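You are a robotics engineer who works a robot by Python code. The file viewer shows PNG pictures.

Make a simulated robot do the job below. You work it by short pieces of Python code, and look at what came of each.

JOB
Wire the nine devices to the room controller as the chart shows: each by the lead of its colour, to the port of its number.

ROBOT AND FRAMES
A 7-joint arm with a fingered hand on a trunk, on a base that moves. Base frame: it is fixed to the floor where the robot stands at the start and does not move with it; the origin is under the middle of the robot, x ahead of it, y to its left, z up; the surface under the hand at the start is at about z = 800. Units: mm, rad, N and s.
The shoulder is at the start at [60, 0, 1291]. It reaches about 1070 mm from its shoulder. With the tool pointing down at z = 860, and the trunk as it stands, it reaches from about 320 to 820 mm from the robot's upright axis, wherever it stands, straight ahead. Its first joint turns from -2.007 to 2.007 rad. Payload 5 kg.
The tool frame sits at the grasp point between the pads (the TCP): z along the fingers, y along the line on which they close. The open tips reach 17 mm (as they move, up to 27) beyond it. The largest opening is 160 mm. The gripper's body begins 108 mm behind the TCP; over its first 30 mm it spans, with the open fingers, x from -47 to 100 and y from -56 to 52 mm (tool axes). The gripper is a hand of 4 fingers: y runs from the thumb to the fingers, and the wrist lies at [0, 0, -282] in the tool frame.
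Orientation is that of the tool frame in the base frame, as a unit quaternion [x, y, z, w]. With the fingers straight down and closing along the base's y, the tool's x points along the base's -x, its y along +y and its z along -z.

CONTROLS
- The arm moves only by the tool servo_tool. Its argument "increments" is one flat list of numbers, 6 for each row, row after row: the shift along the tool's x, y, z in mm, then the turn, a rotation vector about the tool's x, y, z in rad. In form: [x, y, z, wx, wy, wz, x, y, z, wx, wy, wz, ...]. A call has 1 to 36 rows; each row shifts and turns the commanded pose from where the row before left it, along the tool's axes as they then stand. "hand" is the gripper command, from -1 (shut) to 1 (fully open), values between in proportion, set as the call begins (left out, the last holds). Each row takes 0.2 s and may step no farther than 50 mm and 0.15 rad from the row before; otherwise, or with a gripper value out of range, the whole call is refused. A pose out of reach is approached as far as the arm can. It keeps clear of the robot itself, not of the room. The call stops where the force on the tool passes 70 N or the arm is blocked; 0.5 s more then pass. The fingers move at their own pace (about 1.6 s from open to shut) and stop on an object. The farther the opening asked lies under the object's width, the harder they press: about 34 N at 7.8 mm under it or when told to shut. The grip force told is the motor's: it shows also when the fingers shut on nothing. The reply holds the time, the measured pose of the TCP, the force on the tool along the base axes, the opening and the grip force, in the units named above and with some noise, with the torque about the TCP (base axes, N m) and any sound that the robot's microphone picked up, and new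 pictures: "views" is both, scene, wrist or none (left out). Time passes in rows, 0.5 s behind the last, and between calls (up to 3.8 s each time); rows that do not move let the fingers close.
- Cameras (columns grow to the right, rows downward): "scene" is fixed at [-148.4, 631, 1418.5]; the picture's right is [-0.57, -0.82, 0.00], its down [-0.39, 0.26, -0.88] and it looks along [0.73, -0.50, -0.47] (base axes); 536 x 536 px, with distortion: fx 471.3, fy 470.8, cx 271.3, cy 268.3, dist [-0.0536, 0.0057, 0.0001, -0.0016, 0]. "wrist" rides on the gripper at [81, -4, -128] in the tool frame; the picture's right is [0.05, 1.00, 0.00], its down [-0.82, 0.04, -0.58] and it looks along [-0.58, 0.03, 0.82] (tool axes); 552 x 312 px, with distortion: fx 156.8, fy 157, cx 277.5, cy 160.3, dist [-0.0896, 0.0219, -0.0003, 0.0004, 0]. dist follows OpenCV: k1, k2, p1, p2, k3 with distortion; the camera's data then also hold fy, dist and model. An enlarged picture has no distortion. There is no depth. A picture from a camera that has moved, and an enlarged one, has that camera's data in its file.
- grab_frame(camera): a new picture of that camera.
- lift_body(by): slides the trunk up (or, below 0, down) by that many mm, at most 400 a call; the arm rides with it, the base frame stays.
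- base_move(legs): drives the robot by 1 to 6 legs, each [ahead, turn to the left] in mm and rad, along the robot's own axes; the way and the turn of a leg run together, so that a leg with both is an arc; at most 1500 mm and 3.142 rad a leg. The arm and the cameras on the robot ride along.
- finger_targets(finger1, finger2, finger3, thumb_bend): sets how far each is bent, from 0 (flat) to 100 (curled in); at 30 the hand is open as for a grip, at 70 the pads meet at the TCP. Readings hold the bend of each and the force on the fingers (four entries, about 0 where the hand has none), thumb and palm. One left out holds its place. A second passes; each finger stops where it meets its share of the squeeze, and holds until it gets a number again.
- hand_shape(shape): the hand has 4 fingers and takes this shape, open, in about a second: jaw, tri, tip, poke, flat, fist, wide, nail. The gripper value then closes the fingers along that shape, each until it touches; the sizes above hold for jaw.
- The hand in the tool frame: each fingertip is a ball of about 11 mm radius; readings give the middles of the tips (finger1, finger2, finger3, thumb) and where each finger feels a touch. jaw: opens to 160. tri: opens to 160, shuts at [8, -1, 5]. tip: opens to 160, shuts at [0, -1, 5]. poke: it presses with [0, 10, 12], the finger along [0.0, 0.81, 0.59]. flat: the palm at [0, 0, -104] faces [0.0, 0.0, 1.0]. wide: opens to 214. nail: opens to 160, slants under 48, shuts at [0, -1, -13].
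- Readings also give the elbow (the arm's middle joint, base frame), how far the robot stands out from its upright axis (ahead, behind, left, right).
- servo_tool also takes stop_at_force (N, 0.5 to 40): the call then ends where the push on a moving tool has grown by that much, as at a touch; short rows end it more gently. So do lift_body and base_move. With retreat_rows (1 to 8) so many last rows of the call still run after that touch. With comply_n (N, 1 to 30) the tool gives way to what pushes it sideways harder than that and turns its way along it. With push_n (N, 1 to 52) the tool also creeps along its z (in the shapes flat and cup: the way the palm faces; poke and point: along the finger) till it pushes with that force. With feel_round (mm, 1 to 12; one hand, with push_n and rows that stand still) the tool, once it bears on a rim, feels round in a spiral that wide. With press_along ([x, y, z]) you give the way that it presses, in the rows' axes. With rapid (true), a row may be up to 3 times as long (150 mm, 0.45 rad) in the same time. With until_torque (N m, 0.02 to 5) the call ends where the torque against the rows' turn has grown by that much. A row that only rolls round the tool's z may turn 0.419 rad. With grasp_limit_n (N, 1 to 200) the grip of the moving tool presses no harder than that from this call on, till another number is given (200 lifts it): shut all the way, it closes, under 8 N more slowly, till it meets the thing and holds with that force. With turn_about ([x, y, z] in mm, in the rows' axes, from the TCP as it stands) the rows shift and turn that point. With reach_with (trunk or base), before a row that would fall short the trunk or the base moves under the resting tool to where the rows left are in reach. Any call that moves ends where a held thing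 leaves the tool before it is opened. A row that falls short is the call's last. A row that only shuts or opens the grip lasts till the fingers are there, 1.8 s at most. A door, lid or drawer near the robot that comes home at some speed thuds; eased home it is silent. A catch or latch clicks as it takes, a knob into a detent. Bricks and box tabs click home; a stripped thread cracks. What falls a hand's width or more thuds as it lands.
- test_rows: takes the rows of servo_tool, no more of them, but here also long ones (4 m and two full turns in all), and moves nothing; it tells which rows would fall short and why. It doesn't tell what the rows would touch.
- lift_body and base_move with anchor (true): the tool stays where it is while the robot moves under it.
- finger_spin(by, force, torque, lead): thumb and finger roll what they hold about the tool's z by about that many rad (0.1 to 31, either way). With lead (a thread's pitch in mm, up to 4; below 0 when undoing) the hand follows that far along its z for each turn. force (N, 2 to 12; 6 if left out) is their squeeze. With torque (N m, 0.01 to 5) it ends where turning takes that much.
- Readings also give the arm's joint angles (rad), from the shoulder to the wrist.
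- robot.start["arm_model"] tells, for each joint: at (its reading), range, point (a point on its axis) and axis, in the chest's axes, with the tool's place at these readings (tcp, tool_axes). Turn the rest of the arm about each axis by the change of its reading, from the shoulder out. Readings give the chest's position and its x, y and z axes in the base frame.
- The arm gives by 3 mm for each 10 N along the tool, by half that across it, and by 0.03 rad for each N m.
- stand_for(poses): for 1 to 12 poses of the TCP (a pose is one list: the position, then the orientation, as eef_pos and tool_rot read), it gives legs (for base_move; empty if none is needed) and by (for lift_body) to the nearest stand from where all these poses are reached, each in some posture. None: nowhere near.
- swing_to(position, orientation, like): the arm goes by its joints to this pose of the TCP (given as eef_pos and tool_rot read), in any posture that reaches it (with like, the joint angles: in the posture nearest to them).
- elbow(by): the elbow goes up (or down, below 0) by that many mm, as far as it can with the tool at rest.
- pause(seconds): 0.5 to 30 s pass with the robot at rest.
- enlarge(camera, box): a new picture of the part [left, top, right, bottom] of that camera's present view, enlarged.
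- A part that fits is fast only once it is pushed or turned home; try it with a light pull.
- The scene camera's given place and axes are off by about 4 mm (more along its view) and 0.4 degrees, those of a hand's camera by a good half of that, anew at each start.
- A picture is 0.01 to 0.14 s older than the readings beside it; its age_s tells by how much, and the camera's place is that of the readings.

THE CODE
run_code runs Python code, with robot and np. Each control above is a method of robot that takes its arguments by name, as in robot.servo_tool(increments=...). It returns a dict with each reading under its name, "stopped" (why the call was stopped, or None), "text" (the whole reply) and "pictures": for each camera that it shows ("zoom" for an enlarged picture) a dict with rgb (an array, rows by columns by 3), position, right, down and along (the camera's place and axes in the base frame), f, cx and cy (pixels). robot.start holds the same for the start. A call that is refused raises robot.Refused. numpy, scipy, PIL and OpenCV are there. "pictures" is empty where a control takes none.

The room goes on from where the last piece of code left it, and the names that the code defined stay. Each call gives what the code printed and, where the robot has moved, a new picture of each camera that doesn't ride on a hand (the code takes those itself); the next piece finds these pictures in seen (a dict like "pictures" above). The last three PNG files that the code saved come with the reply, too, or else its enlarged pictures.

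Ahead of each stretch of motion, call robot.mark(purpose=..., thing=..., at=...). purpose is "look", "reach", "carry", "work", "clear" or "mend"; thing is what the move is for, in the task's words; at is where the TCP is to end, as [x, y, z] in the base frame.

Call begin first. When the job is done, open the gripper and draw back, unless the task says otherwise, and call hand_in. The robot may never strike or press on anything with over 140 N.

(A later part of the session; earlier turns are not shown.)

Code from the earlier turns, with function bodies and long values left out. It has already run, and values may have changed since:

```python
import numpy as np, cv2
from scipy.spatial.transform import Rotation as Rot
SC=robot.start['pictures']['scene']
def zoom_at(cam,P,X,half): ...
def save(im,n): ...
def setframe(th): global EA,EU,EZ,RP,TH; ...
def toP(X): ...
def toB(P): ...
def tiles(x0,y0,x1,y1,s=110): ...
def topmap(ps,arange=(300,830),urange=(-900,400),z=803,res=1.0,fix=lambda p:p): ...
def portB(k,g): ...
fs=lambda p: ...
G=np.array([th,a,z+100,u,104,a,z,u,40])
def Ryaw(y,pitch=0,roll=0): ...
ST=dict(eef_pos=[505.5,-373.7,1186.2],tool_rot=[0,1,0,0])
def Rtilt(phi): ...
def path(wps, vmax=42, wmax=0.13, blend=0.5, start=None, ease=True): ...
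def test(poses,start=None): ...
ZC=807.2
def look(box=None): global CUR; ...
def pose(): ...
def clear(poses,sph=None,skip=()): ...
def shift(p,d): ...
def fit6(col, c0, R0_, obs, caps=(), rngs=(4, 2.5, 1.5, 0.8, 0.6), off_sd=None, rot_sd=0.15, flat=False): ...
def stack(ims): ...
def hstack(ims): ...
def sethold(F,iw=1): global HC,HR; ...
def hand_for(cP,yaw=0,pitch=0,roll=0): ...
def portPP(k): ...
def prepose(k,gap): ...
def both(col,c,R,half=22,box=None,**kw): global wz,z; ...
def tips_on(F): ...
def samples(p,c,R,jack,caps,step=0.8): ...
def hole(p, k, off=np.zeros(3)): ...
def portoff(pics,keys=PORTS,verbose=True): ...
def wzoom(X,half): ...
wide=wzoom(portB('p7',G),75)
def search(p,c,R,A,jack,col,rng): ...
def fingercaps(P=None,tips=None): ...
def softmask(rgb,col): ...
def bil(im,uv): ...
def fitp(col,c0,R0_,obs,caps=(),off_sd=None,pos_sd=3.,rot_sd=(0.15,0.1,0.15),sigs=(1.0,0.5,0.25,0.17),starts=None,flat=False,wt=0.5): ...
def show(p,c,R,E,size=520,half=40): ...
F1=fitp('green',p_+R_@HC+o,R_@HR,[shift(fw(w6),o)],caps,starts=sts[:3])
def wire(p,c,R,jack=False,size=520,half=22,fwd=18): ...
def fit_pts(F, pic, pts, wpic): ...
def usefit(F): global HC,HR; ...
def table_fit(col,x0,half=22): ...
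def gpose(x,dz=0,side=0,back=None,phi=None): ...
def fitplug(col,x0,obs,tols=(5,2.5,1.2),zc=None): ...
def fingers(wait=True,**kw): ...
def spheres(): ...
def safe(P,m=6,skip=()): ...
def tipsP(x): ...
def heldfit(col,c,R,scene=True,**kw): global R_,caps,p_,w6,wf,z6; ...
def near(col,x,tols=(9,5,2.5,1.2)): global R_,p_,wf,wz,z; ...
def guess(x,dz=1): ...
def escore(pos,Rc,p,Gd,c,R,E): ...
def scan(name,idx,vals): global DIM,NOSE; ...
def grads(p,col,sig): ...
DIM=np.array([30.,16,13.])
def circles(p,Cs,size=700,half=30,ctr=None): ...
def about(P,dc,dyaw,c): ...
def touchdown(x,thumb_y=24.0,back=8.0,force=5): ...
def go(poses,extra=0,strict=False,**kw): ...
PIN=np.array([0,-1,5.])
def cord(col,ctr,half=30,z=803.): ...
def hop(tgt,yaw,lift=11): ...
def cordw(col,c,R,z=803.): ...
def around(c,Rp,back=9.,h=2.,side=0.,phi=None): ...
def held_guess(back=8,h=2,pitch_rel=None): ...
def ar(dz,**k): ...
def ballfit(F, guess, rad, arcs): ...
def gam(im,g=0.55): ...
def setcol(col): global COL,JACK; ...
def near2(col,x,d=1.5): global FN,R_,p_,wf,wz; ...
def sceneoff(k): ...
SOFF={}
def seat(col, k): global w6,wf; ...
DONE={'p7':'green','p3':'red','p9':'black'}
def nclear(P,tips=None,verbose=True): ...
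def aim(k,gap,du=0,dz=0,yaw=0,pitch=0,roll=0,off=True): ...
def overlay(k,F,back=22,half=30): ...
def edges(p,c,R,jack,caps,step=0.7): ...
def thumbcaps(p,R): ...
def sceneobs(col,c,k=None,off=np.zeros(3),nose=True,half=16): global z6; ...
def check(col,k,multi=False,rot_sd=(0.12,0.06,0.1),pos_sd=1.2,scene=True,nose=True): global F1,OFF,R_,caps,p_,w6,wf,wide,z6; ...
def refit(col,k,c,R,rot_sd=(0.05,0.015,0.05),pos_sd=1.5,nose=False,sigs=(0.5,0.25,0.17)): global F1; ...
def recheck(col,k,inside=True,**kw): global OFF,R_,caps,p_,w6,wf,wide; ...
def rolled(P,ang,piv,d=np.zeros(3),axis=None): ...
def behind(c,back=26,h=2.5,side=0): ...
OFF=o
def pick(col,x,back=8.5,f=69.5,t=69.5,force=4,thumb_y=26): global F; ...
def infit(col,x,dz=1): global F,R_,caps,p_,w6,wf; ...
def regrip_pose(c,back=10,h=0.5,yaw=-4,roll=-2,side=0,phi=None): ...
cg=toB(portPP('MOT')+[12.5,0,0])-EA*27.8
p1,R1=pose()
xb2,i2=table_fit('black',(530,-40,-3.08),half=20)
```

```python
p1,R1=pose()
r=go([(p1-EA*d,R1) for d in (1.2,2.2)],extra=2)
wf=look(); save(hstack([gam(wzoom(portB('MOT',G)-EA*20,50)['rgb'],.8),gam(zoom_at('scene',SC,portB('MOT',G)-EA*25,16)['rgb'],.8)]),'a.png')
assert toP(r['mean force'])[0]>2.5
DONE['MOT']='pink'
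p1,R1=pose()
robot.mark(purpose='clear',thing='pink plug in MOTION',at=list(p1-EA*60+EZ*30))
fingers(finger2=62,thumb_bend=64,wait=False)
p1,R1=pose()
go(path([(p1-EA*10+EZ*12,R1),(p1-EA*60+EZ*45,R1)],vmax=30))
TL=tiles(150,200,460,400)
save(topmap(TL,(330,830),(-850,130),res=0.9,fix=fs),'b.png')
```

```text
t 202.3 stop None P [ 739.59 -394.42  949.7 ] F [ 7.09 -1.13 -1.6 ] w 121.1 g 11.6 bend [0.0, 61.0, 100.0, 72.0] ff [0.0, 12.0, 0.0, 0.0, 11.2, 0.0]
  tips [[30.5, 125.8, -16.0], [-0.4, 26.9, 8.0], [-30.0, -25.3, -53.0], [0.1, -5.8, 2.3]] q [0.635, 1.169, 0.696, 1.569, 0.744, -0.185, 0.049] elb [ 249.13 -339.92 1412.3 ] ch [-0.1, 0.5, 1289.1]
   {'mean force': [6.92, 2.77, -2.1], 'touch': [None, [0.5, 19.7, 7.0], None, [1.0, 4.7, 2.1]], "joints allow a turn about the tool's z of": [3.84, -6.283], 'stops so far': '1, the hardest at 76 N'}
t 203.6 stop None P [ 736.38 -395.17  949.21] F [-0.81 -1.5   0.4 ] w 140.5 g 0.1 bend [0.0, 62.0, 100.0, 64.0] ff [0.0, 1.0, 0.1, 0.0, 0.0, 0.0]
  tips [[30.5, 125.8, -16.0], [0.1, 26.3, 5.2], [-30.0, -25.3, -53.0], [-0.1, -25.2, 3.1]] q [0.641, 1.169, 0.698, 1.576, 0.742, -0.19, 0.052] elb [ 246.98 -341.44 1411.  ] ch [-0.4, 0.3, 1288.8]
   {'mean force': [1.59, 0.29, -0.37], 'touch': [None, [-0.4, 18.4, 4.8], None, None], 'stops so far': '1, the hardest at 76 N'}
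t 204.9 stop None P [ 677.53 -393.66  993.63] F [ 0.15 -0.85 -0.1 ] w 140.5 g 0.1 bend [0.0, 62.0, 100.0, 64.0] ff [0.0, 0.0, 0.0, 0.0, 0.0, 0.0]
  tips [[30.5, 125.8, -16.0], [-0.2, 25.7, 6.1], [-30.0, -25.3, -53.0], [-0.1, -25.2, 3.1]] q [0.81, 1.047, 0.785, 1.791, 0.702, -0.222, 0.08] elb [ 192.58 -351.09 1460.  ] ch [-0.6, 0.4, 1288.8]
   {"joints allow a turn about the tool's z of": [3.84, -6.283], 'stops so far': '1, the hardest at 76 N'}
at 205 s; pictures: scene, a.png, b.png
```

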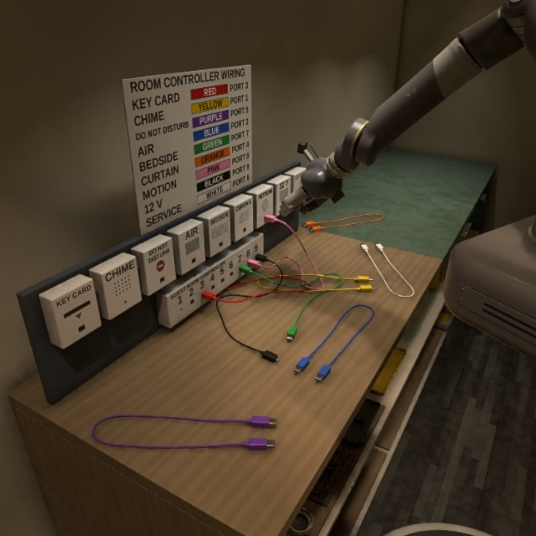

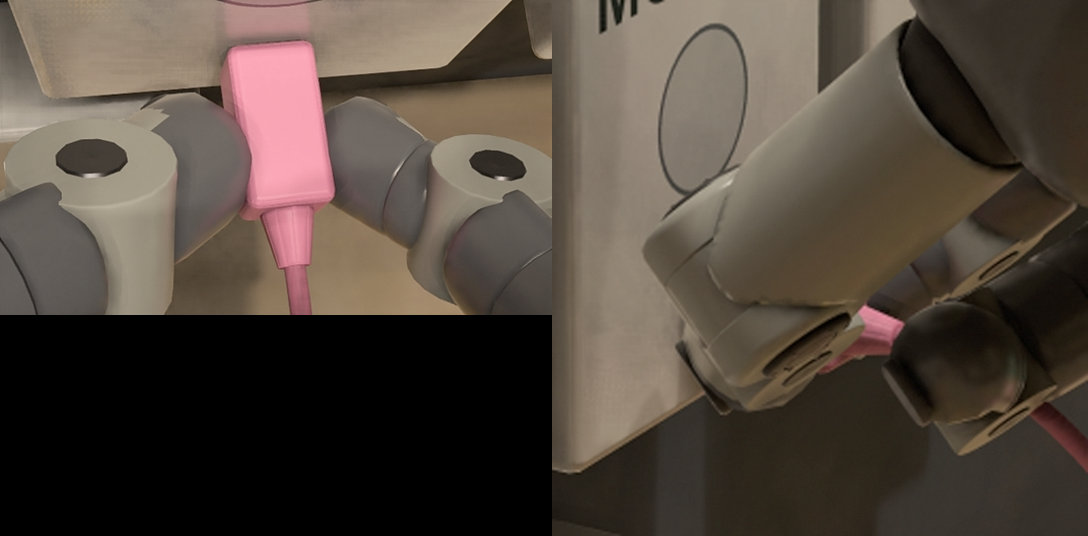

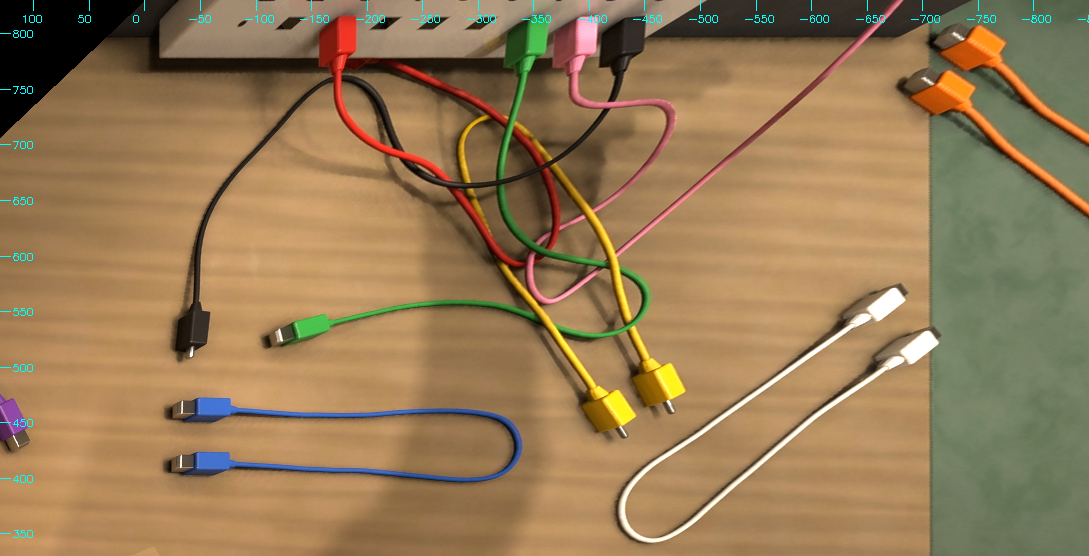

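```python
AM=robot.start['arm_model']; Q0=np.array(AM['at']); AP=np.array(AM['point']); AX=np.array(AM['axis']); AX/=np.linalg.norm(AX,axis=1,keepdims=True); RNG=np.array(AM['range'])
def fk(q,chest=None,yaw=None):
    R=np.eye(3); t=np.zeros(3); pts=[]
    for i in range(7):
        pts.append(R@AP[i]+t); Ri=Rot.from_rotvec(AX[i]*(q[i]-Q0[i])).as_matrix(); t=R@(AP[i]-Ri@AP[i])+t; R=R@Ri
    p=R@np.array(AM['tcp'])+t; Rt=R@np.array(AM['tool_axes']).T
    c=np.array(ST['chest position']) if chest is None else np.array(chest); C=np.array(ST['chest axes']).T if yaw is None else Rot.from_rotvec([0,0,yaw]).as_matrix()
    return c+C@p,C@Rt,np.array([c+C@x for x in pts])
p,R,pts=fk(ST['joint angles']); print(p-pose()[0],Rot.from_matrix(R.T@pose()[1]).magnitude(),pts[3],ST['elbow'])
def seq(wps):
    return path(wps,vmax=120,wmax=0.4,ease=False)
def gp(a,u,yaw,dz=0,phi=45): return gpose([a,u,yaw],dz=dz,phi=np.radians(phi))
for name,ys in (('CW',(-1.0,-2.0,-3.1)),('CCW',(1.0,2.0,3.0))):
    W=[gp(600,-300,ys[0],150,40),gp(540,-150,ys[1],110,35),gp(528,-36,ys[2],30,32),gp(528,-36,ys[2],0,32)]
    print(name); test(seq(W))
```

```text
[-1.31  1.34  0.51] 0.0036227738673845857 [ 318.5  -235.34 1458.2 ] [323.8, -235.6, 1460.0]
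CW
8 every row is in reach
fingertips at the last pose, as now bent (base frame): [[429.0, 304.0, 851.0], [488.0, 222.0, 816.0], [562.0, 202.0, 850.0], [512.0, 177.0, 818.0]]
CCW
9 every row is in reach
fingertips at the last pose, as now bent (base frame): [[450.0, 314.0, 851.0], [493.0, 222.0, 816.0], [562.0, 190.0, 850.0], [509.0, 174.0, 818.0]]
at 205 s; pictures: scene
```

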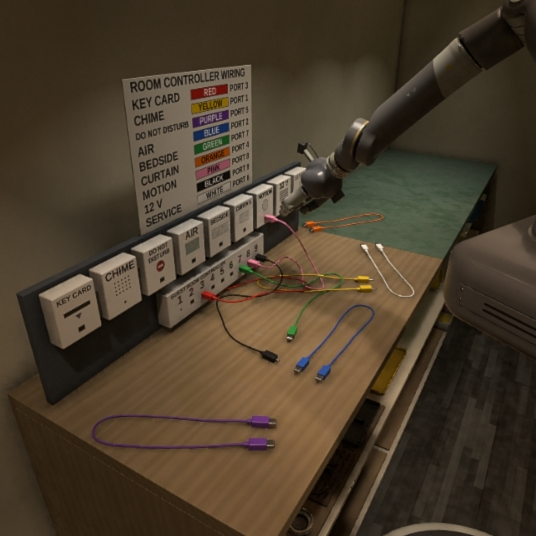

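```python
DIM0=np.array([30.,16,13]); ZC0=807.8
def side(on):
    global ZC
    DIM[:]=[30,13,16] if on else DIM0; ZC=ZC0+(1.5 if on else 0)
ims=[]
for on in (0,1):
    side(on); x,im=table_fit('black',xb2,half=16); ims.append(im)
save(hstack(ims),'a.png'); xb2=x
PHI=np.radians(33)
W=[gp(610,-310,-0.9,150,42),gp(555,-140,-2.0,105,36),gp(532,-45,-3.0,45,33),gpose(xb2,dz=22,side=1)]
P=path(W,vmax=45,wmax=0.14); safe(P,m=5); print(len(P))
back=[gpose(xb2),gp(540,-60,-2.9,50,33),gp(560,-260,-1.7,95,33),gp(570,-460,-0.7,120,33),gp(660,-510,-0.1,138,33),gp(730,-510,-0.1,138,33)]
test(seq(W+back)); safe(path(back,start=W[-1]),m=2);
```

```text
black [528.53 -36.58  -3.26] n [532] rms 0.38
black [527.18 -34.89  -3.22] n [547] rms 0.43
{'panel': (27.9, 'wr3', 23), 'table': (22.3, 'f2tip', 23)}
24
17 every row is in reach
fingertips at the last pose, as now bent (base frame): [[925.0, -268.0, 987.0], [879.0, -178.0, 952.0], [808.0, -149.0, 986.0], [861.0, -130.0, 954.0]]
{'panel': (20.2, 'wr3', 0), 'table': (4.7, 'f2tip', 0)}
at 205 s; pictures: scene, a.png
```

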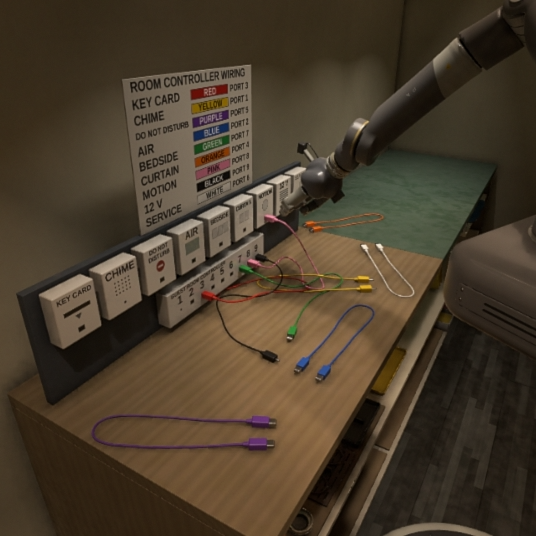

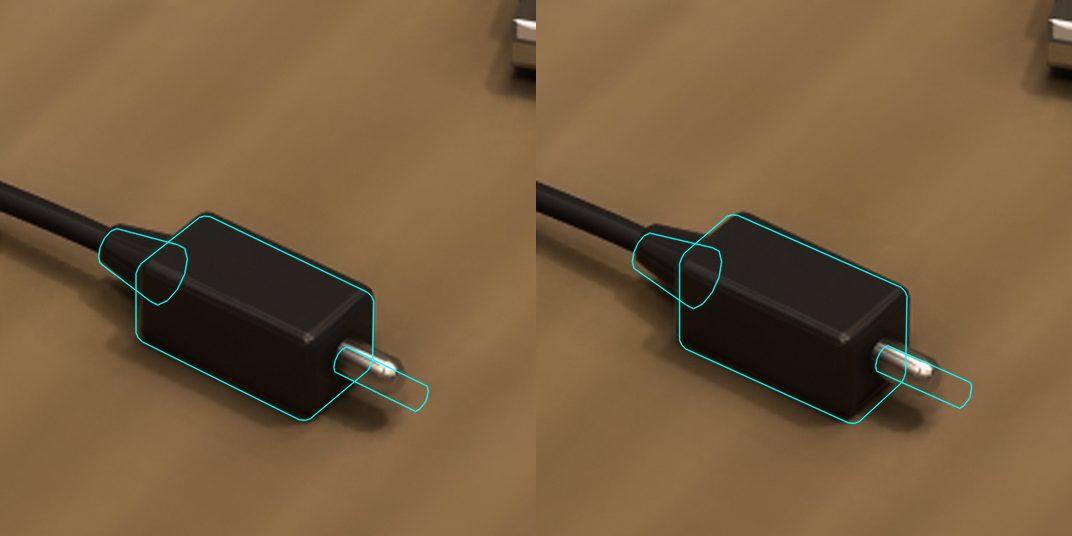

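```python
side(0); xb2=np.array([529.5,-37.5,-3.26])
W=[gp(610,-310,-0.9,150,42),gp(555,-140,-2.0,105,36),gp(532,-45,-3.0,45,34),gpose(xb2,dz=22,side=1,phi=np.radians(34))]
PHI=np.radians(34)
P=path(W,vmax=45,wmax=0.14); safe(P,m=5)
robot.mark(purpose='reach',thing='black lead, second plug',at=list(gpose(xb2)[0]))
go(P)
xb2n=near2('black',xb2,d=2.5)
print(toP(fk(ST['joint angles'])[2]))
```

```text
{'panel': (21.5, 'wr3', 23), 'table': (22.3, 'f2tip', 23)}
t 210.2 stop None P [540.34 -35.24 843.95] F [ 1.36 -0.64 -0.8 ] w 140.4 g 0.0 bend [0.0, 62.0, 100.0, 64.0] ff [0.0, 0.1, 0.1, 0.0, 0.0, 0.0]
  tips [[30.5, 125.8, -16.0], [-0.2, 25.7, 6.1], [-30.0, -25.3, -53.0], [-0.1, -25.2, 3.1]] q [0.072, 1.464, 0.824, 1.244, 2.864, -1.705, 2.611] elb [ 405.52 -193.93 1304.7 ] ch [-0.2, 0.8, 1288.8]
   {"joints allow a turn about the tool's z of": [0.349, -3.142], 'stops so far': '1, the hardest at 76 N'}
black [527.88 -35.68   3.03] 807.7281868888189 [164] [0.9] tips in plug frame: finger [ -9.32 -27.6   31.17] thumb [-10.38  23.32  33.51]
[[  54.17  -25.03 1188.88]
 [  54.22  -25.01 1288.88]
 [ 154.41  -82.26 1301.13]
 [ 405.1  -192.17 1303.27]
 [ 517.71 -166.52 1239.55]
 [ 699.83  -56.64 1077.62]
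 [ 660.73  -51.54 1019.78]]
at 210 s; pictures: scene, a.png
```

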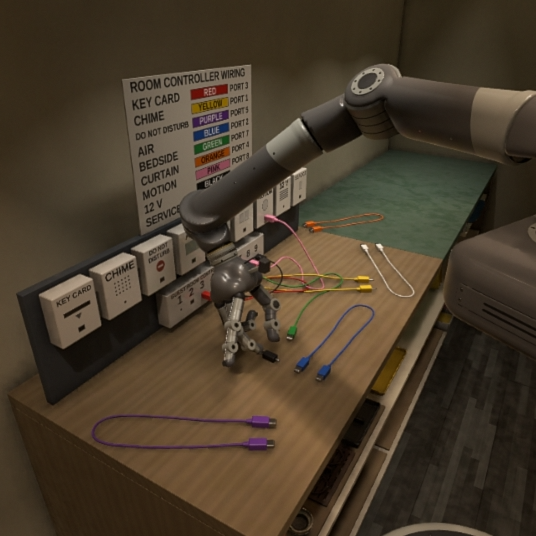

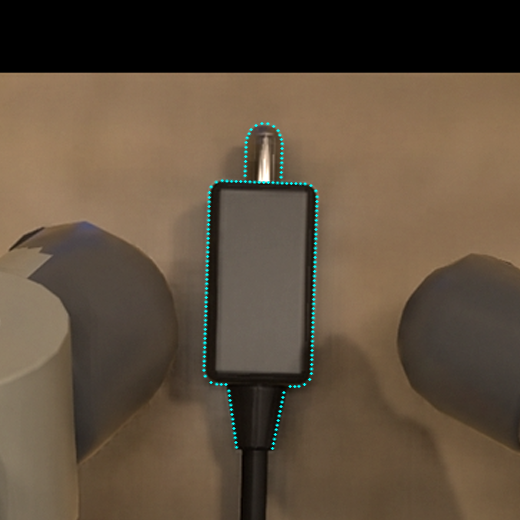

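```python
print(np.degrees(np.arccos(-pose()[1][2,2])))
g=gpose(xb2n,dz=1); r=test([g]); assert 'every row' in r['text']
touchdown(xb2n,thumb_y=25,back=8,force=4)
xb2n=near2('black',xb2n,d=1)
```

```text
34.43540612805935
1 every row is in reach
fingertips at the last pose, as now bent (base frame): [[449.0, 309.0, 849.0], [494.0, 219.0, 814.0], [565.0, 189.0, 846.0], [511.0, 171.0, 815.0]]
t 212.0 stop stopped in row 5: the force on the tool changed by as much as was asked; the commanded pose now lies on the row's line, as far along as the tool got P [539.13 -38.84 819.47] F [0.48 0.32 0.9 ] w 140.1 g 0.1 bend [0.0, 62.0, 100.0, 63.0] ff [0.1, 0.1, 0.0, 0.1, 0.1, 0.0]
  tips [[30.5, 125.8, -16.0], [-0.2, 25.7, 6.1], [-30.0, -25.3, -53.0], [-0.1, -25.2, 3.1]] q [0.063, 1.499, 0.805, 1.227, 2.82, -1.663, 2.578] elb [ 408.62 -190.41 1290.1 ] ch [-0.3, 0.6, 1288.7]
   {"joints allow a turn about the tool's z of": [0.349, -3.142], 'stops so far': '1, the hardest at 76 N', 'stopped in row 5': "the force on the tool changed by as much as was asked; the commanded pose now lies on the row's line, as far along as the tool got"}
black [528.18 -36.68   3.03] 807.7118322062843 [165] [0.98] tips in plug frame: finger [ -7.86 -24.76   6.58] thumb [-9.55 26.13  9.1 ]
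at 212 s; pictures: scene, a.png
```

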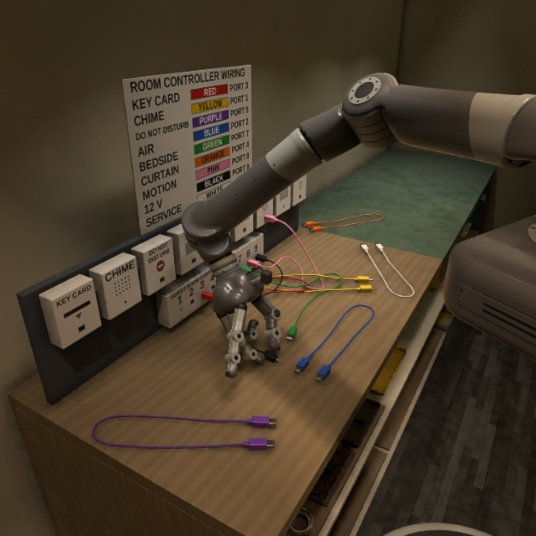

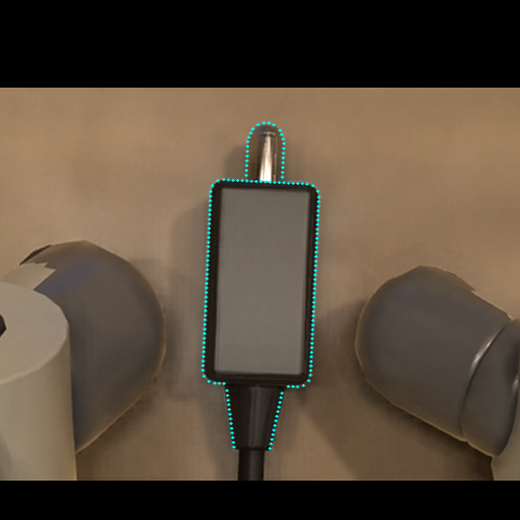

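```python
p1,R1=pose()
go([(p1-EZ*1.2,R1),(p1-EZ*2.2,R1)])
fingers(finger2=69.5,thumb_bend=69.5,wait=False)
F=infit('black',xb2n,dz=0.3)
zs=sceneobs('black',F['c']); save(gam(zs['rgb'],.7),'b.png')
```

```text
t 212.4 stop None P [538.79 -36.38 818.87] F [-1.09  0.73  4.5 ] w 140.1 g 2.2 bend [0.0, 62.0, 100.0, 64.0] ff [0.0, 0.0, 0.0, 0.0, 4.7, 0.1]
  tips [[30.5, 125.8, -16.0], [-0.2, 25.7, 6.1], [-30.0, -25.3, -53.0], [0.5, -24.5, 3.7]] q [0.061, 1.499, 0.806, 1.227, 2.82, -1.663, 2.578] elb [ 408.62 -190.41 1290.1 ] ch [-0.6, 0.6, 1288.8]
   {'touch': [None, None, None, [-7.9, -26.9, 19.6]], "joints allow a turn about the tool's z of": [0.349, -3.142], 'stops so far': '1, the hardest at 76 N'}
t 213.5 stop None P [539.1  -40.59 820.63] F [ 1.56 -1.62 10.1 ] w 132.5 g 11.3 bend [0.0, 65.0, 100.0, 70.0] ff [0.0, 7.1, 0.0, 0.1, 15.3, 0.0]
  tips [[30.5, 125.8, -16.0], [-0.1, 18.1, 9.3], [-30.0, -25.3, -53.0], [-0.1, -15.3, 6.4]] q [0.059, 1.496, 0.803, 1.225, 2.82, -1.669, 2.583] elb [ 406.05 -191.64 1289.4 ] ch [-0.8, 0.2, 1288.8]
   {'mean force': [1.09, -2.07, 8.33], 'touch': [None, [0.5, 10.1, 9.1], None, [-5.1, -13.9, 17.0]], 'stops so far': '1, the hardest at 76 N'}
plug [527.09 -37.94 807.95] ypr [174.07   1.18  -0.22] [115] [0.87]
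tips in plug frame: finger [ -7.33 -16.71   4.57] thumb [-8.82 16.68  7.28]
at 214 s; pictures: scene, a.png, b.png
```

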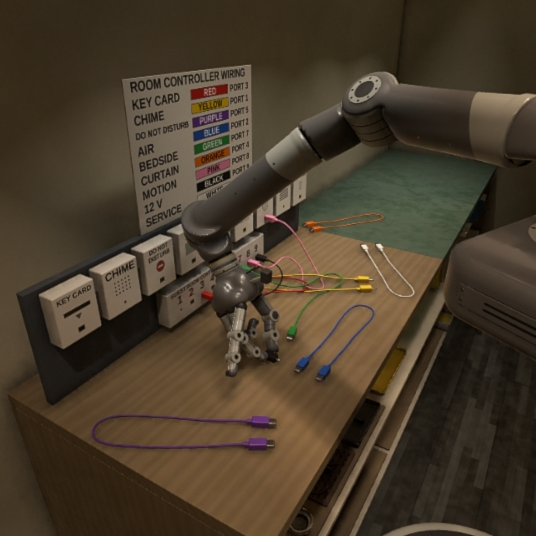

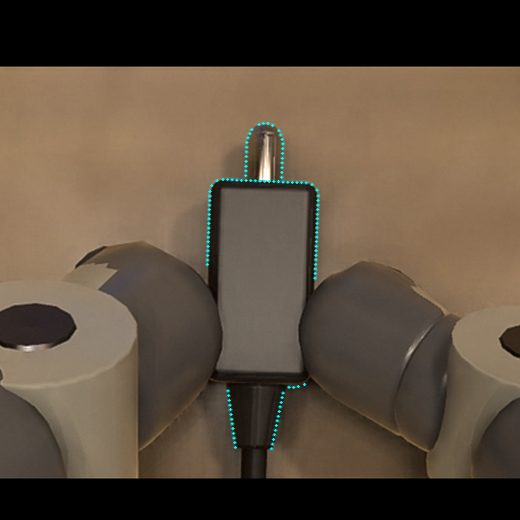

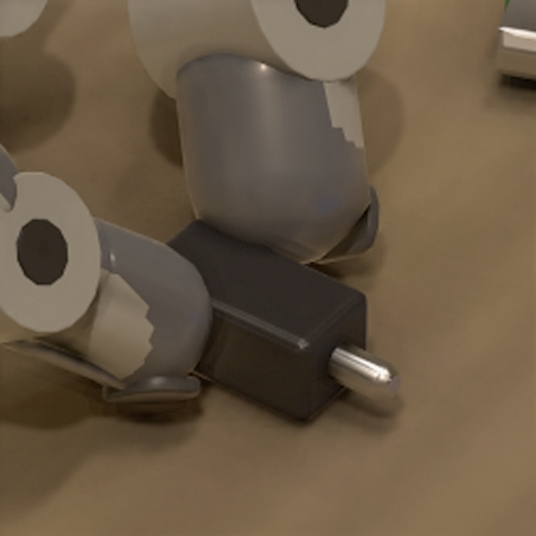

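```python
p1,R1=pose(); tg=aim('12V',10,dz=1.5,yaw=-4,off=False)
W1=[(p1+EZ*4,R1),(p1+EZ*9,R1),(p1+EZ*16,R1)]
P=W1+path([hand_for([535,-65,865],-2.95),hand_for([555,-250,900],-1.8),hand_for([560,-455,925],-0.75),hand_for([650,-512,947],-0.12),tg],start=W1[-1],vmax=40,wmax=0.125)
safe(P,m=3); r=test(P); assert 'every row' in r['text']; print(len(P))
robot.mark(purpose='carry',thing='black lead plug to 12 V',at=list(tg[0]))
go(P)
o=sceneoff('12V'); SOFF['12V']=o if o is not None else SOFF['MOT']
recheck('black','12V',inside=False,pos_sd=2,nose=True)
save(hstack([gam(wide['rgb'],.8),gam(zoom_at('scene',SC,portB('12V',G)-EA*35,24)['rgb'],.8)]),'b.png')
```

```text
{'panel': (17.4, 'wr3', 0), 'table': (3.7, 'f2tip', 0)}
32 every row is in reach
fingertips at the last pose, as now bent (base frame): [[922.0, -265.0, 982.0], [874.0, -167.0, 946.0], [802.0, -149.0, 981.0], [860.0, -136.0, 949.0]]
32
t 220.4 stop None P [ 714.17 -506.02  953.09] F [ 0.21 -1.2   0.2 ] w 127.9 g 0.0 bend [0.0, 71.0, 100.0, 36.0] ff [0.1, 0.0, 0.0, 0.0, 0.0, 0.0]
  tips [[30.5, 125.8, -16.0], [-0.1, 8.1, 4.9], [-30.0, -25.3, -53.0], [0.5, -11.4, 4.8]] q [0.873, 1.567, 1.293, 1.162, 2.009, -0.836, -1.499] elb [ 185.75 -391.2  1281.1 ] ch [-0.6, 0.2, 1288.6]
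   {"joints allow a turn about the tool's z of": [4.887, -1.571], 'heard': 'thud', 'stops so far': '1, the hardest at 76 N'}
scene holes [('12V', 1.04)] off [-0.06 -0.06  0.06]
holes [('12V', np.float64(0.91)), ('SERV', np.float64(1.02))] off [ 0.94  0.05 -0.62] res [ 0.   -0.24 -0.    0.13]
predicted [-10.55  -0.19  -5.66] [-4.    0.07  0.32]
ypr [-5.3  -0.56 -0.45] [90, 113] [0.01, 0.01] tip [-8.49 -0.27 -6.61]
tips in plug frame: finger [-11.59  -7.75   9.53] thumb [-11.49  11.74  10.41]
at 220 s; pictures: scene, a.png, b.png
```

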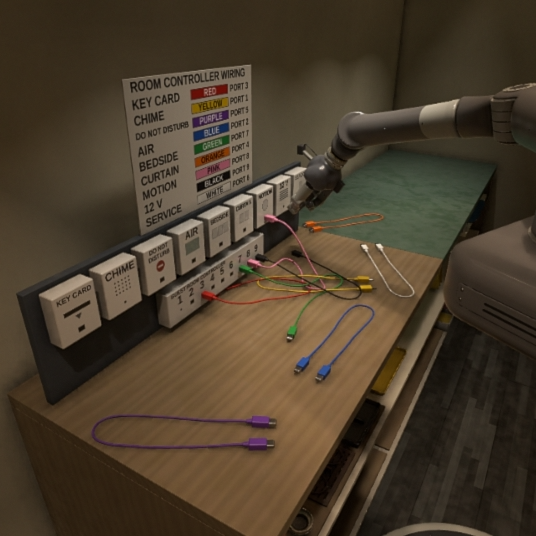

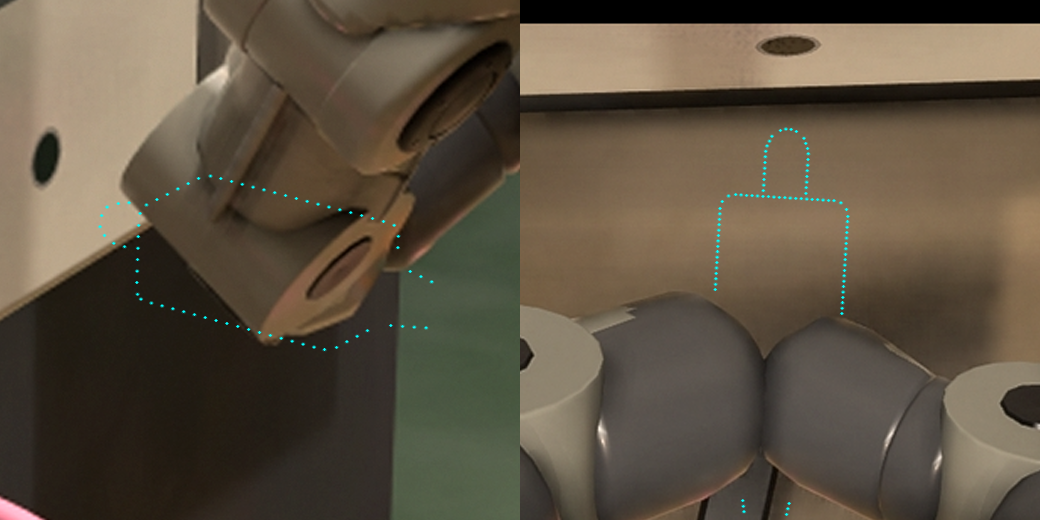

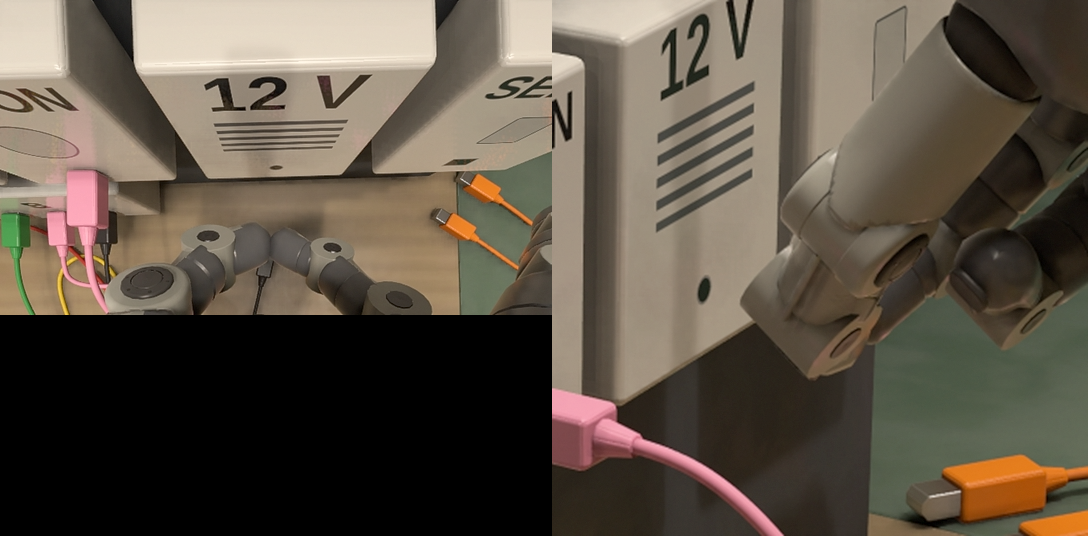

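```python
TL=tiles(150,200,460,400)
save(topmap(TL,(330,830),(-850,130),res=0.9,fix=fs),'b.png')
save(gam(zoom_at('scene',SC,toB([660,-470,807]),40)['rgb'],.8),'a.png')
```

```text
at 220 s; pictures: b.png, a.png
```

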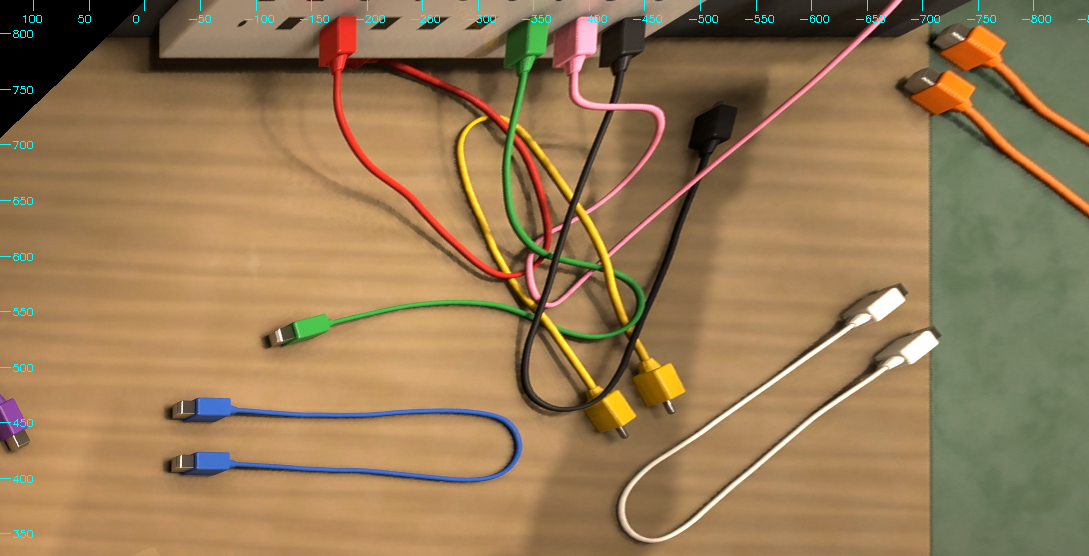

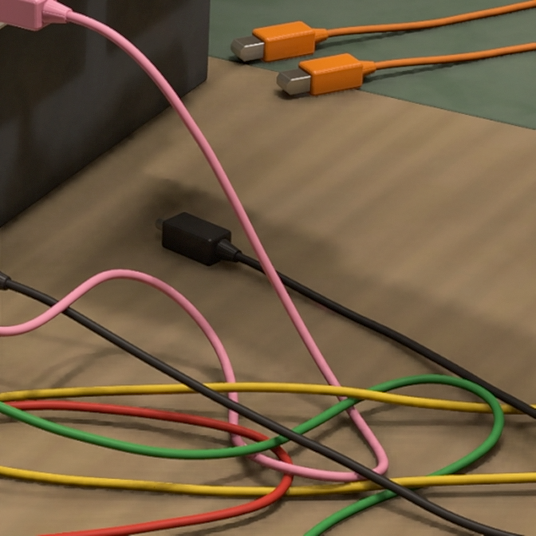

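```python
PHI=np.radians(45)
xb2,im=table_fit('black',(712,-506,-0.3),half=16); save(im,'b.png')
robot.mark(purpose='mend',thing='pick up the dropped black plug',at=list(gpose(xb2)[0]))
fingers(finger2=64,thumb_bend=62,wait=False)
p1,R1=pose(); g1=gpose(xb2,dz=20,side=1)
P=path([(p1-EA*18-EZ*45,Ryaw(-0.15)@Rtilt(np.radians(40))),g1]); safe(P,m=4); r=test(P); assert 'every row' in r['text']
go(P)
xb2n=near2('black',xb2,d=2.5)
```

```text
black [ 708.31 -496.74    0.04] n [223] rms 0.67
t 221.3 stop None P [ 714.19 -505.6   953.3 ] F [ 0.38 -0.84  0.  ] w 144.4 g 0.0 bend [0.0, 64.0, 100.0, 62.0] ff [0.0, 0.0, 0.1, 0.0, 0.0, 0.1]
  tips [[30.5, 125.8, -16.0], [-0.2, 21.7, 5.2], [-30.0, -25.3, -53.0], [-0.2, -29.0, 3.4]] q [0.874, 1.566, 1.292, 1.168, 2.005, -0.833, -1.496] elb [ 185.99 -392.09 1279.4 ] ch [-0.4, 0.4, 1288.6]
   {'mean force': [-0.1, 0.12, -0.18], 'stops so far': '1, the hardest at 76 N'}
{'panel': (36.3, 'thtip', 0), 'table': (20.3, 'thtip', 4)}
5 every row is in reach
fingertips at the last pose, as now bent (base frame): [[910.0, -259.0, 871.0], [857.0, -170.0, 834.0], [779.0, -157.0, 855.0], [832.0, -125.0, 836.0]]
t 222.8 stop None P [ 695.43 -497.54  839.96] F [-0.72  0.12 -0.5 ] w 144.4 g 0.1 bend [0.0, 64.0, 100.0, 62.0] ff [0.0, 0.1, 0.1, 0.0, 0.1, 0.0]
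  tips [[30.5, 125.8, -16.0], [-0.2, 21.7, 5.2], [-30.0, -25.3, -53.0], [-0.2, -29.0, 3.4]] q [0.979, 1.855, 1.339, 1.147, 1.925, -0.595, -1.934] elb [ 144.2  -382.25 1170.2 ] ch [-0.4, 0.5, 1288.7]
   {"joints allow a turn about the tool's z of": [5.585, -0.175], 'stops so far': '1, the hardest at 76 N'}
black [ 707.95 -497.13    0.04] 807.7803967748698 [155] [0.12] tips in plug frame: finger [ -8.93 -21.63  28.3 ] thumb [-10.37  29.06  29.69]
at 223 s; pictures: scene, b.png, a.png
```

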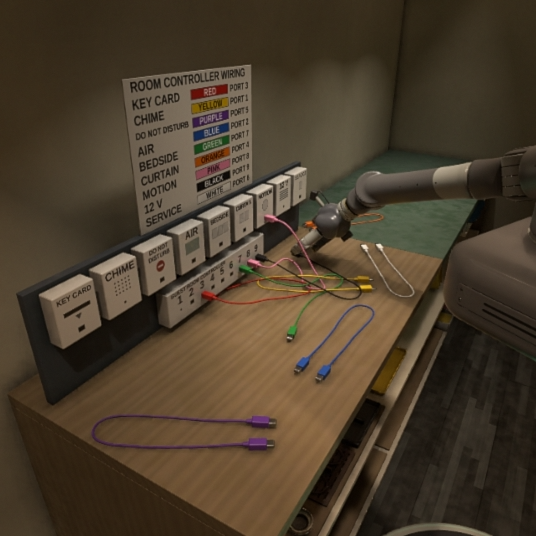

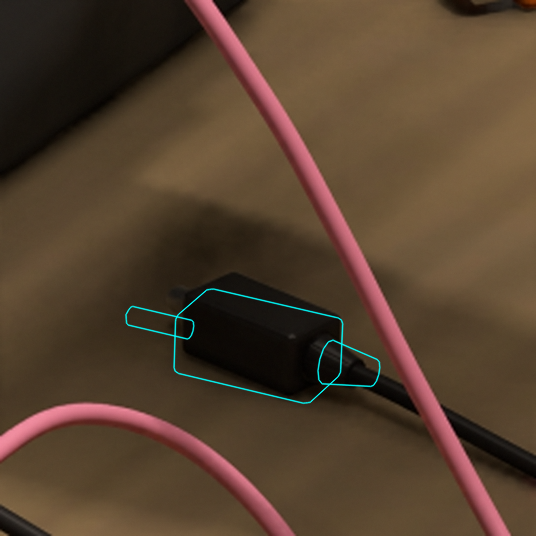

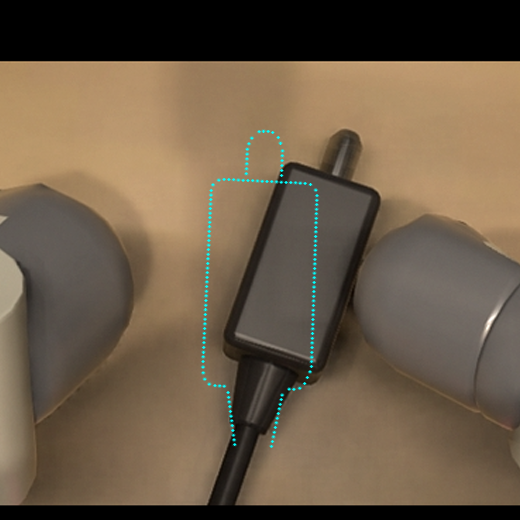

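```python
xb2n=near2('black',[710,-504,-0.27],d=2.0)
g=gpose(xb2n,dz=1); test([gpose(xb2n,dz=10),g,gpose(xb2n,dz=40),gp(728,-510,-0.05,138),gp(750,-510,-0.1,138)])
```

```text
black [ 710.14 -503.32   -0.25] 807.8768611330262 [137] [0.96] tips in plug frame: finger [ -6.06 -17.83  28.2 ] thumb [-21.88  30.36  29.6 ]
5 every row is in reach
fingertips at the last pose, as now bent (base frame): [[937.0, -260.0, 987.0], [897.0, -164.0, 950.0], [822.0, -141.0, 971.0], [879.0, -117.0, 952.0]]
at 223 s; pictures: scene, a.png
```

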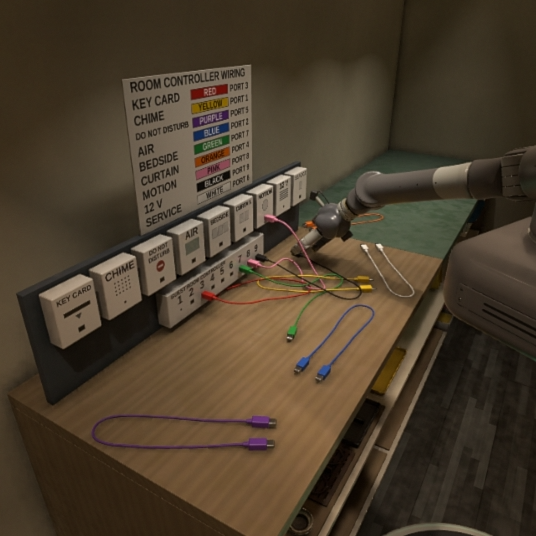

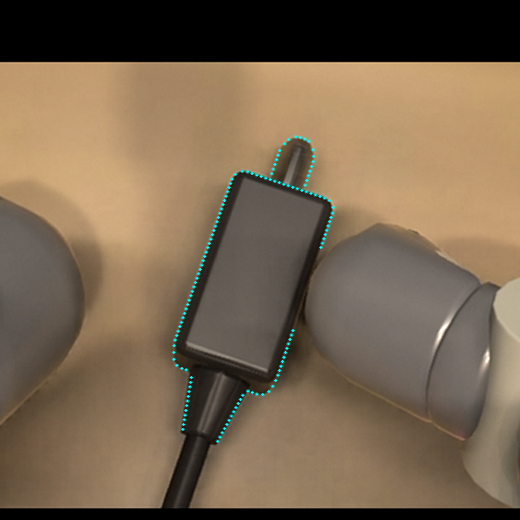

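```python
def touchdown(x,thumb_y=24.0,back=8.0,force=5):
    p_,R_=pose(); R=Ryaw(x[2]); Rn=R@Rtilt(PHI); piv=p_+R_@PIN; pn=piv-Rn@PIN; c=toB([x[0],x[1],ZC])
    f,t=[(pn+Rn@ST['fingertips'][i]-c)@R for i in(1,3)]; d=R[:,0]*(-back-(f[0]+t[0])/2)+R[:,1]*(thumb_y-t[1])
    h=t[2]-7.6; ang=Rot.from_matrix(R_.T@Rn).magnitude(); P=[]
    if ang>0.1 or np.linalg.norm(d)>8:
        P=path([(pn+d-EZ*min(max(h-15,0),h*0.35),Rn)],vmax=12,wmax=0.1,ease=False); ds=[h*0.65,h-1.2,h,h+1,h+2,h+3]; ks=[1]*6
    else: ds=[h*0.35,h*0.65,h-1.2,h,h+1,h+2,h+3]; ks=[0.7,1,1,1,1,1,1]
    return go(P+[(pn+d*k-EZ*z_,Rn) for z_,k in zip(ds,ks)],stop_at_force=force)
F=pick('black',xb2n,back=8.5,thumb_y=27)
```

```text
t 224.9 stop stopped in row 7: the force on the tool changed by as much as was asked; the commanded pose now lies on the row's line, as far along as the tool got P [ 699.02 -501.53  819.81] F [-0.41 -1.58  2.3 ] w 144.4 g 1.1 bend [0.0, 64.0, 100.0, 62.0] ff [0.0, 0.0, 0.0, 0.1, 2.0, 0.1]
  tips [[30.5, 125.8, -16.0], [-0.2, 21.7, 5.2], [-30.0, -25.3, -53.0], [-0.2, -29.0, 3.4]] q [0.923, 1.756, 1.119, 1.25, 1.218, -0.387, -0.956] elb [ 162.29 -386.56 1202.1 ] ch [-0.9, 0.5, 1290.1]
   {'touch': [None, None, None, [-7.8, -32.1, 18.6]], "joints allow a turn about the tool's z of": [0.524, -6.283], 'stops so far': '1, the hardest at 76 N', 'stopped in row 7': "the force on the tool changed by as much as was asked; the commanded pose now lies on the row's line, as far along as the tool got"}
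t 226.2 stop None P [ 697.82 -502.2   819.79] F [-0.29  0.8   4.1 ] w 135.3 g 11.2 bend [0.0, 68.0, 100.0, 69.0] ff [0.0, 9.5, 0.1, 0.0, 13.2, 0.0]
  tips [[30.5, 125.8, -16.0], [0.3, 15.3, 7.0], [-30.0, -25.3, -53.0], [-0.1, -18.8, 5.9]] q [0.925, 1.754, 1.119, 1.251, 1.222, -0.386, -0.96] elb [ 163.82 -388.94 1204.  ] ch [-1.2, 0.5, 1290.1]
   {'mean force': [-0.43, 0.63, 3.5], 'touch': [None, [-0.8, 6.8, 8.0], None, [-3.3, -13.2, 11.0]], 'stops so far': '1, the hardest at 76 N'}
plug [ 708.83 -503.65  808.8 ] ypr [-14.65   0.81  -2.84] [106] [0.93]
tips in plug frame: finger [ -5.79 -16.91   5.34] thumb [-7.14 17.11  7.55]
at 226 s; pictures: scene, a.png
```

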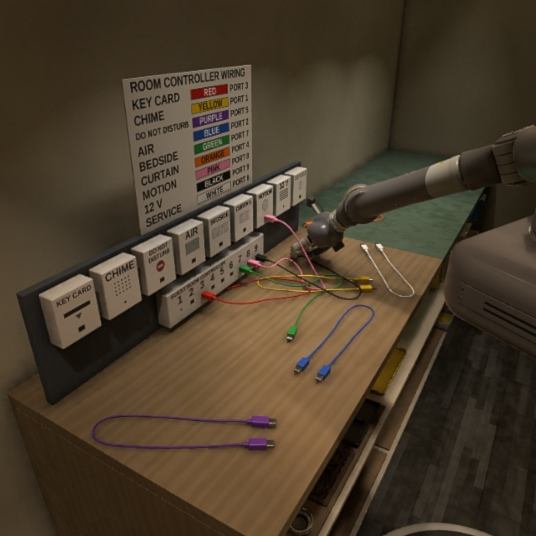

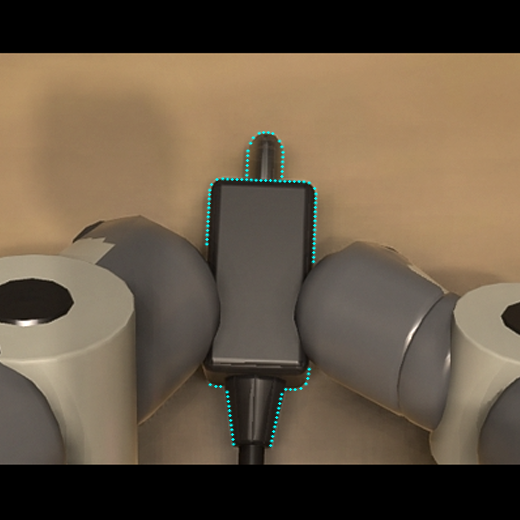

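```python
p1,R1=pose(); tg=aim('12V',7,dz=2.5,yaw=-4,off=False)
W1=[(p1+EZ*4,R1),(p1+EZ*12,R1)]
P=W1+path([hand_for([708,-508,925],-0.12),tg],start=W1[-1],vmax=36)
safe(P,m=3); r=test(P); assert 'every row' in r['text']; print(len(P))
robot.mark(purpose='carry',thing='black lead plug to 12 V',at=list(tg[0]))
go(P)
recheck('black','12V',inside=False,pos_sd=2,nose=True)
```

```text
{'panel': (23.9, 'thtip', 7), 'table': (4.6, 'thtip', 0)}
8 every row is in reach
fingertips at the last pose, as now bent (base frame): [[926.0, -267.0, 984.0], [881.0, -164.0, 952.0], [807.0, -151.0, 974.0], [868.0, -132.0, 954.0]]
8
t 228.4 stop None P [ 721.79 -510.38  957.57] F [-0.31  0.04  0.1 ] w 136.8 g 8.8 bend [0.0, 69.0, 100.0, 69.0] ff [0.0, 9.0, 0.0, 0.0, 8.8, 0.1]
  tips [[30.5, 125.8, -16.0], [-0.3, 12.7, 5.8], [-30.0, -25.3, -53.0], [0.4, -21.0, 6.4]] q [0.969, 1.648, 1.332, 1.232, 1.962, -0.616, -1.649] elb [ 150.73 -399.36 1249.9 ] ch [-0.7, 0.5, 1290.0]
   {'touch': [None, [-0.3, 4.9, 8.5], None, [-1.8, -10.9, 8.0]], "joints allow a turn about the tool's z of": [5.236, -1.396], 'stops so far': '1, the hardest at 76 N'}
holes [('12V', np.float64(1.03)), ('SERV', np.float64(1.04))] off [ 0.44  0.67 -0.07] res [-0.   -0.06  0.    0.05]
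predicted [-4.48 -0.75  1.17] [-4.15 -0.1   0.12]
ypr [-8.44 -0.95 -2.64] [106, 62] [0.55, 0.2] tip [-4.8  -2.04  0.89]
tips in plug frame: finger [ -5.71 -15.68   5.86] thumb [-7.57 17.8   9.31]
at 228 s; pictures: scene, a.png
```

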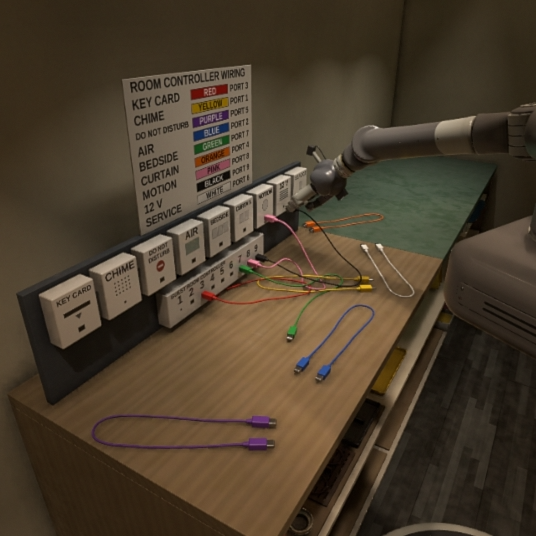

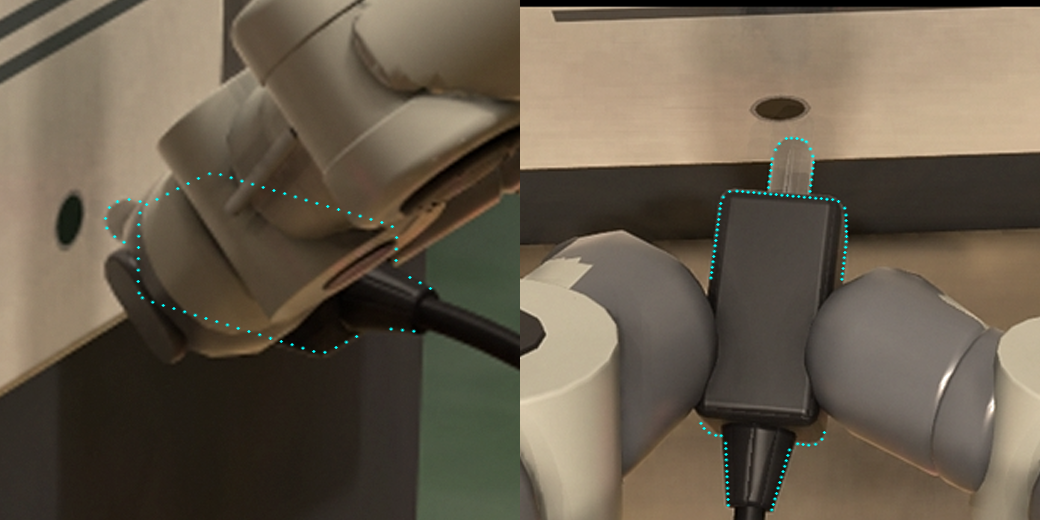

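```python
usefit(F1)
robot.mark(purpose='work',thing='black lead plug into 12 V',at=list(aim('12V',-10)[0]))
P=[aim('12V',g,yaw=y,roll=-2.5) for g,y in ((3,-7),(1.2,-6),(-1,-5.5),(-3.2,-5),(-5.4,-5),(-7.6,-4.5))]
safe([(p+OFF,R) for p,R in P],m=3)
go(P,stop_at_force=8)
recheck('black','12V',inside=True,pos_sd=2,nose=True)
```

```text
{'panel': (4.7, 'f1tip', 5), 'board': (34.7, 'f1tip', 5)}
t 230.1 stop None P [ 732.74 -511.54  957.01] F [-1.55 -0.48  1.8 ] w 136.7 g 4.9 bend [0.0, 71.0, 100.0, 69.0] ff [0.1, 5.4, 0.0, 0.0, 3.7, 0.0]
  tips [[30.5, 125.8, -16.0], [0.4, 9.2, 5.1], [-30.0, -25.3, -53.0], [0.4, -21.0, 6.4]] q [0.916, 1.696, 1.412, 1.112, 2.075, -0.745, -1.803] elb [ 170.17 -390.94 1235.4 ] ch [-1.1, 0.2, 1290.0]
   {'touch': [None, [-3.7, 3.8, 11.4], None, [-4.9, -12.7, 12.8]], "joints allow a turn about the tool's z of": [5.236, -1.222], 'stops so far': '1, the hardest at 76 N'}
holes [('SERV', np.float64(1.09))] off [ 1.4   1.71 -0.29] res [-0. -0.]
predicted [ 8.52  1.37 -1.24] [-4.18  0.28 -2.69]
ypr [ 1.16  0.89 -4.07] [78, 26] [0.32, 0.25] tip [8.62 4.23 0.1 ]
tips in plug frame: finger [ -7.19 -12.28   5.22] thumb [-5.95 17.79  8.08]
at 231 s; pictures: scene, a.png
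```

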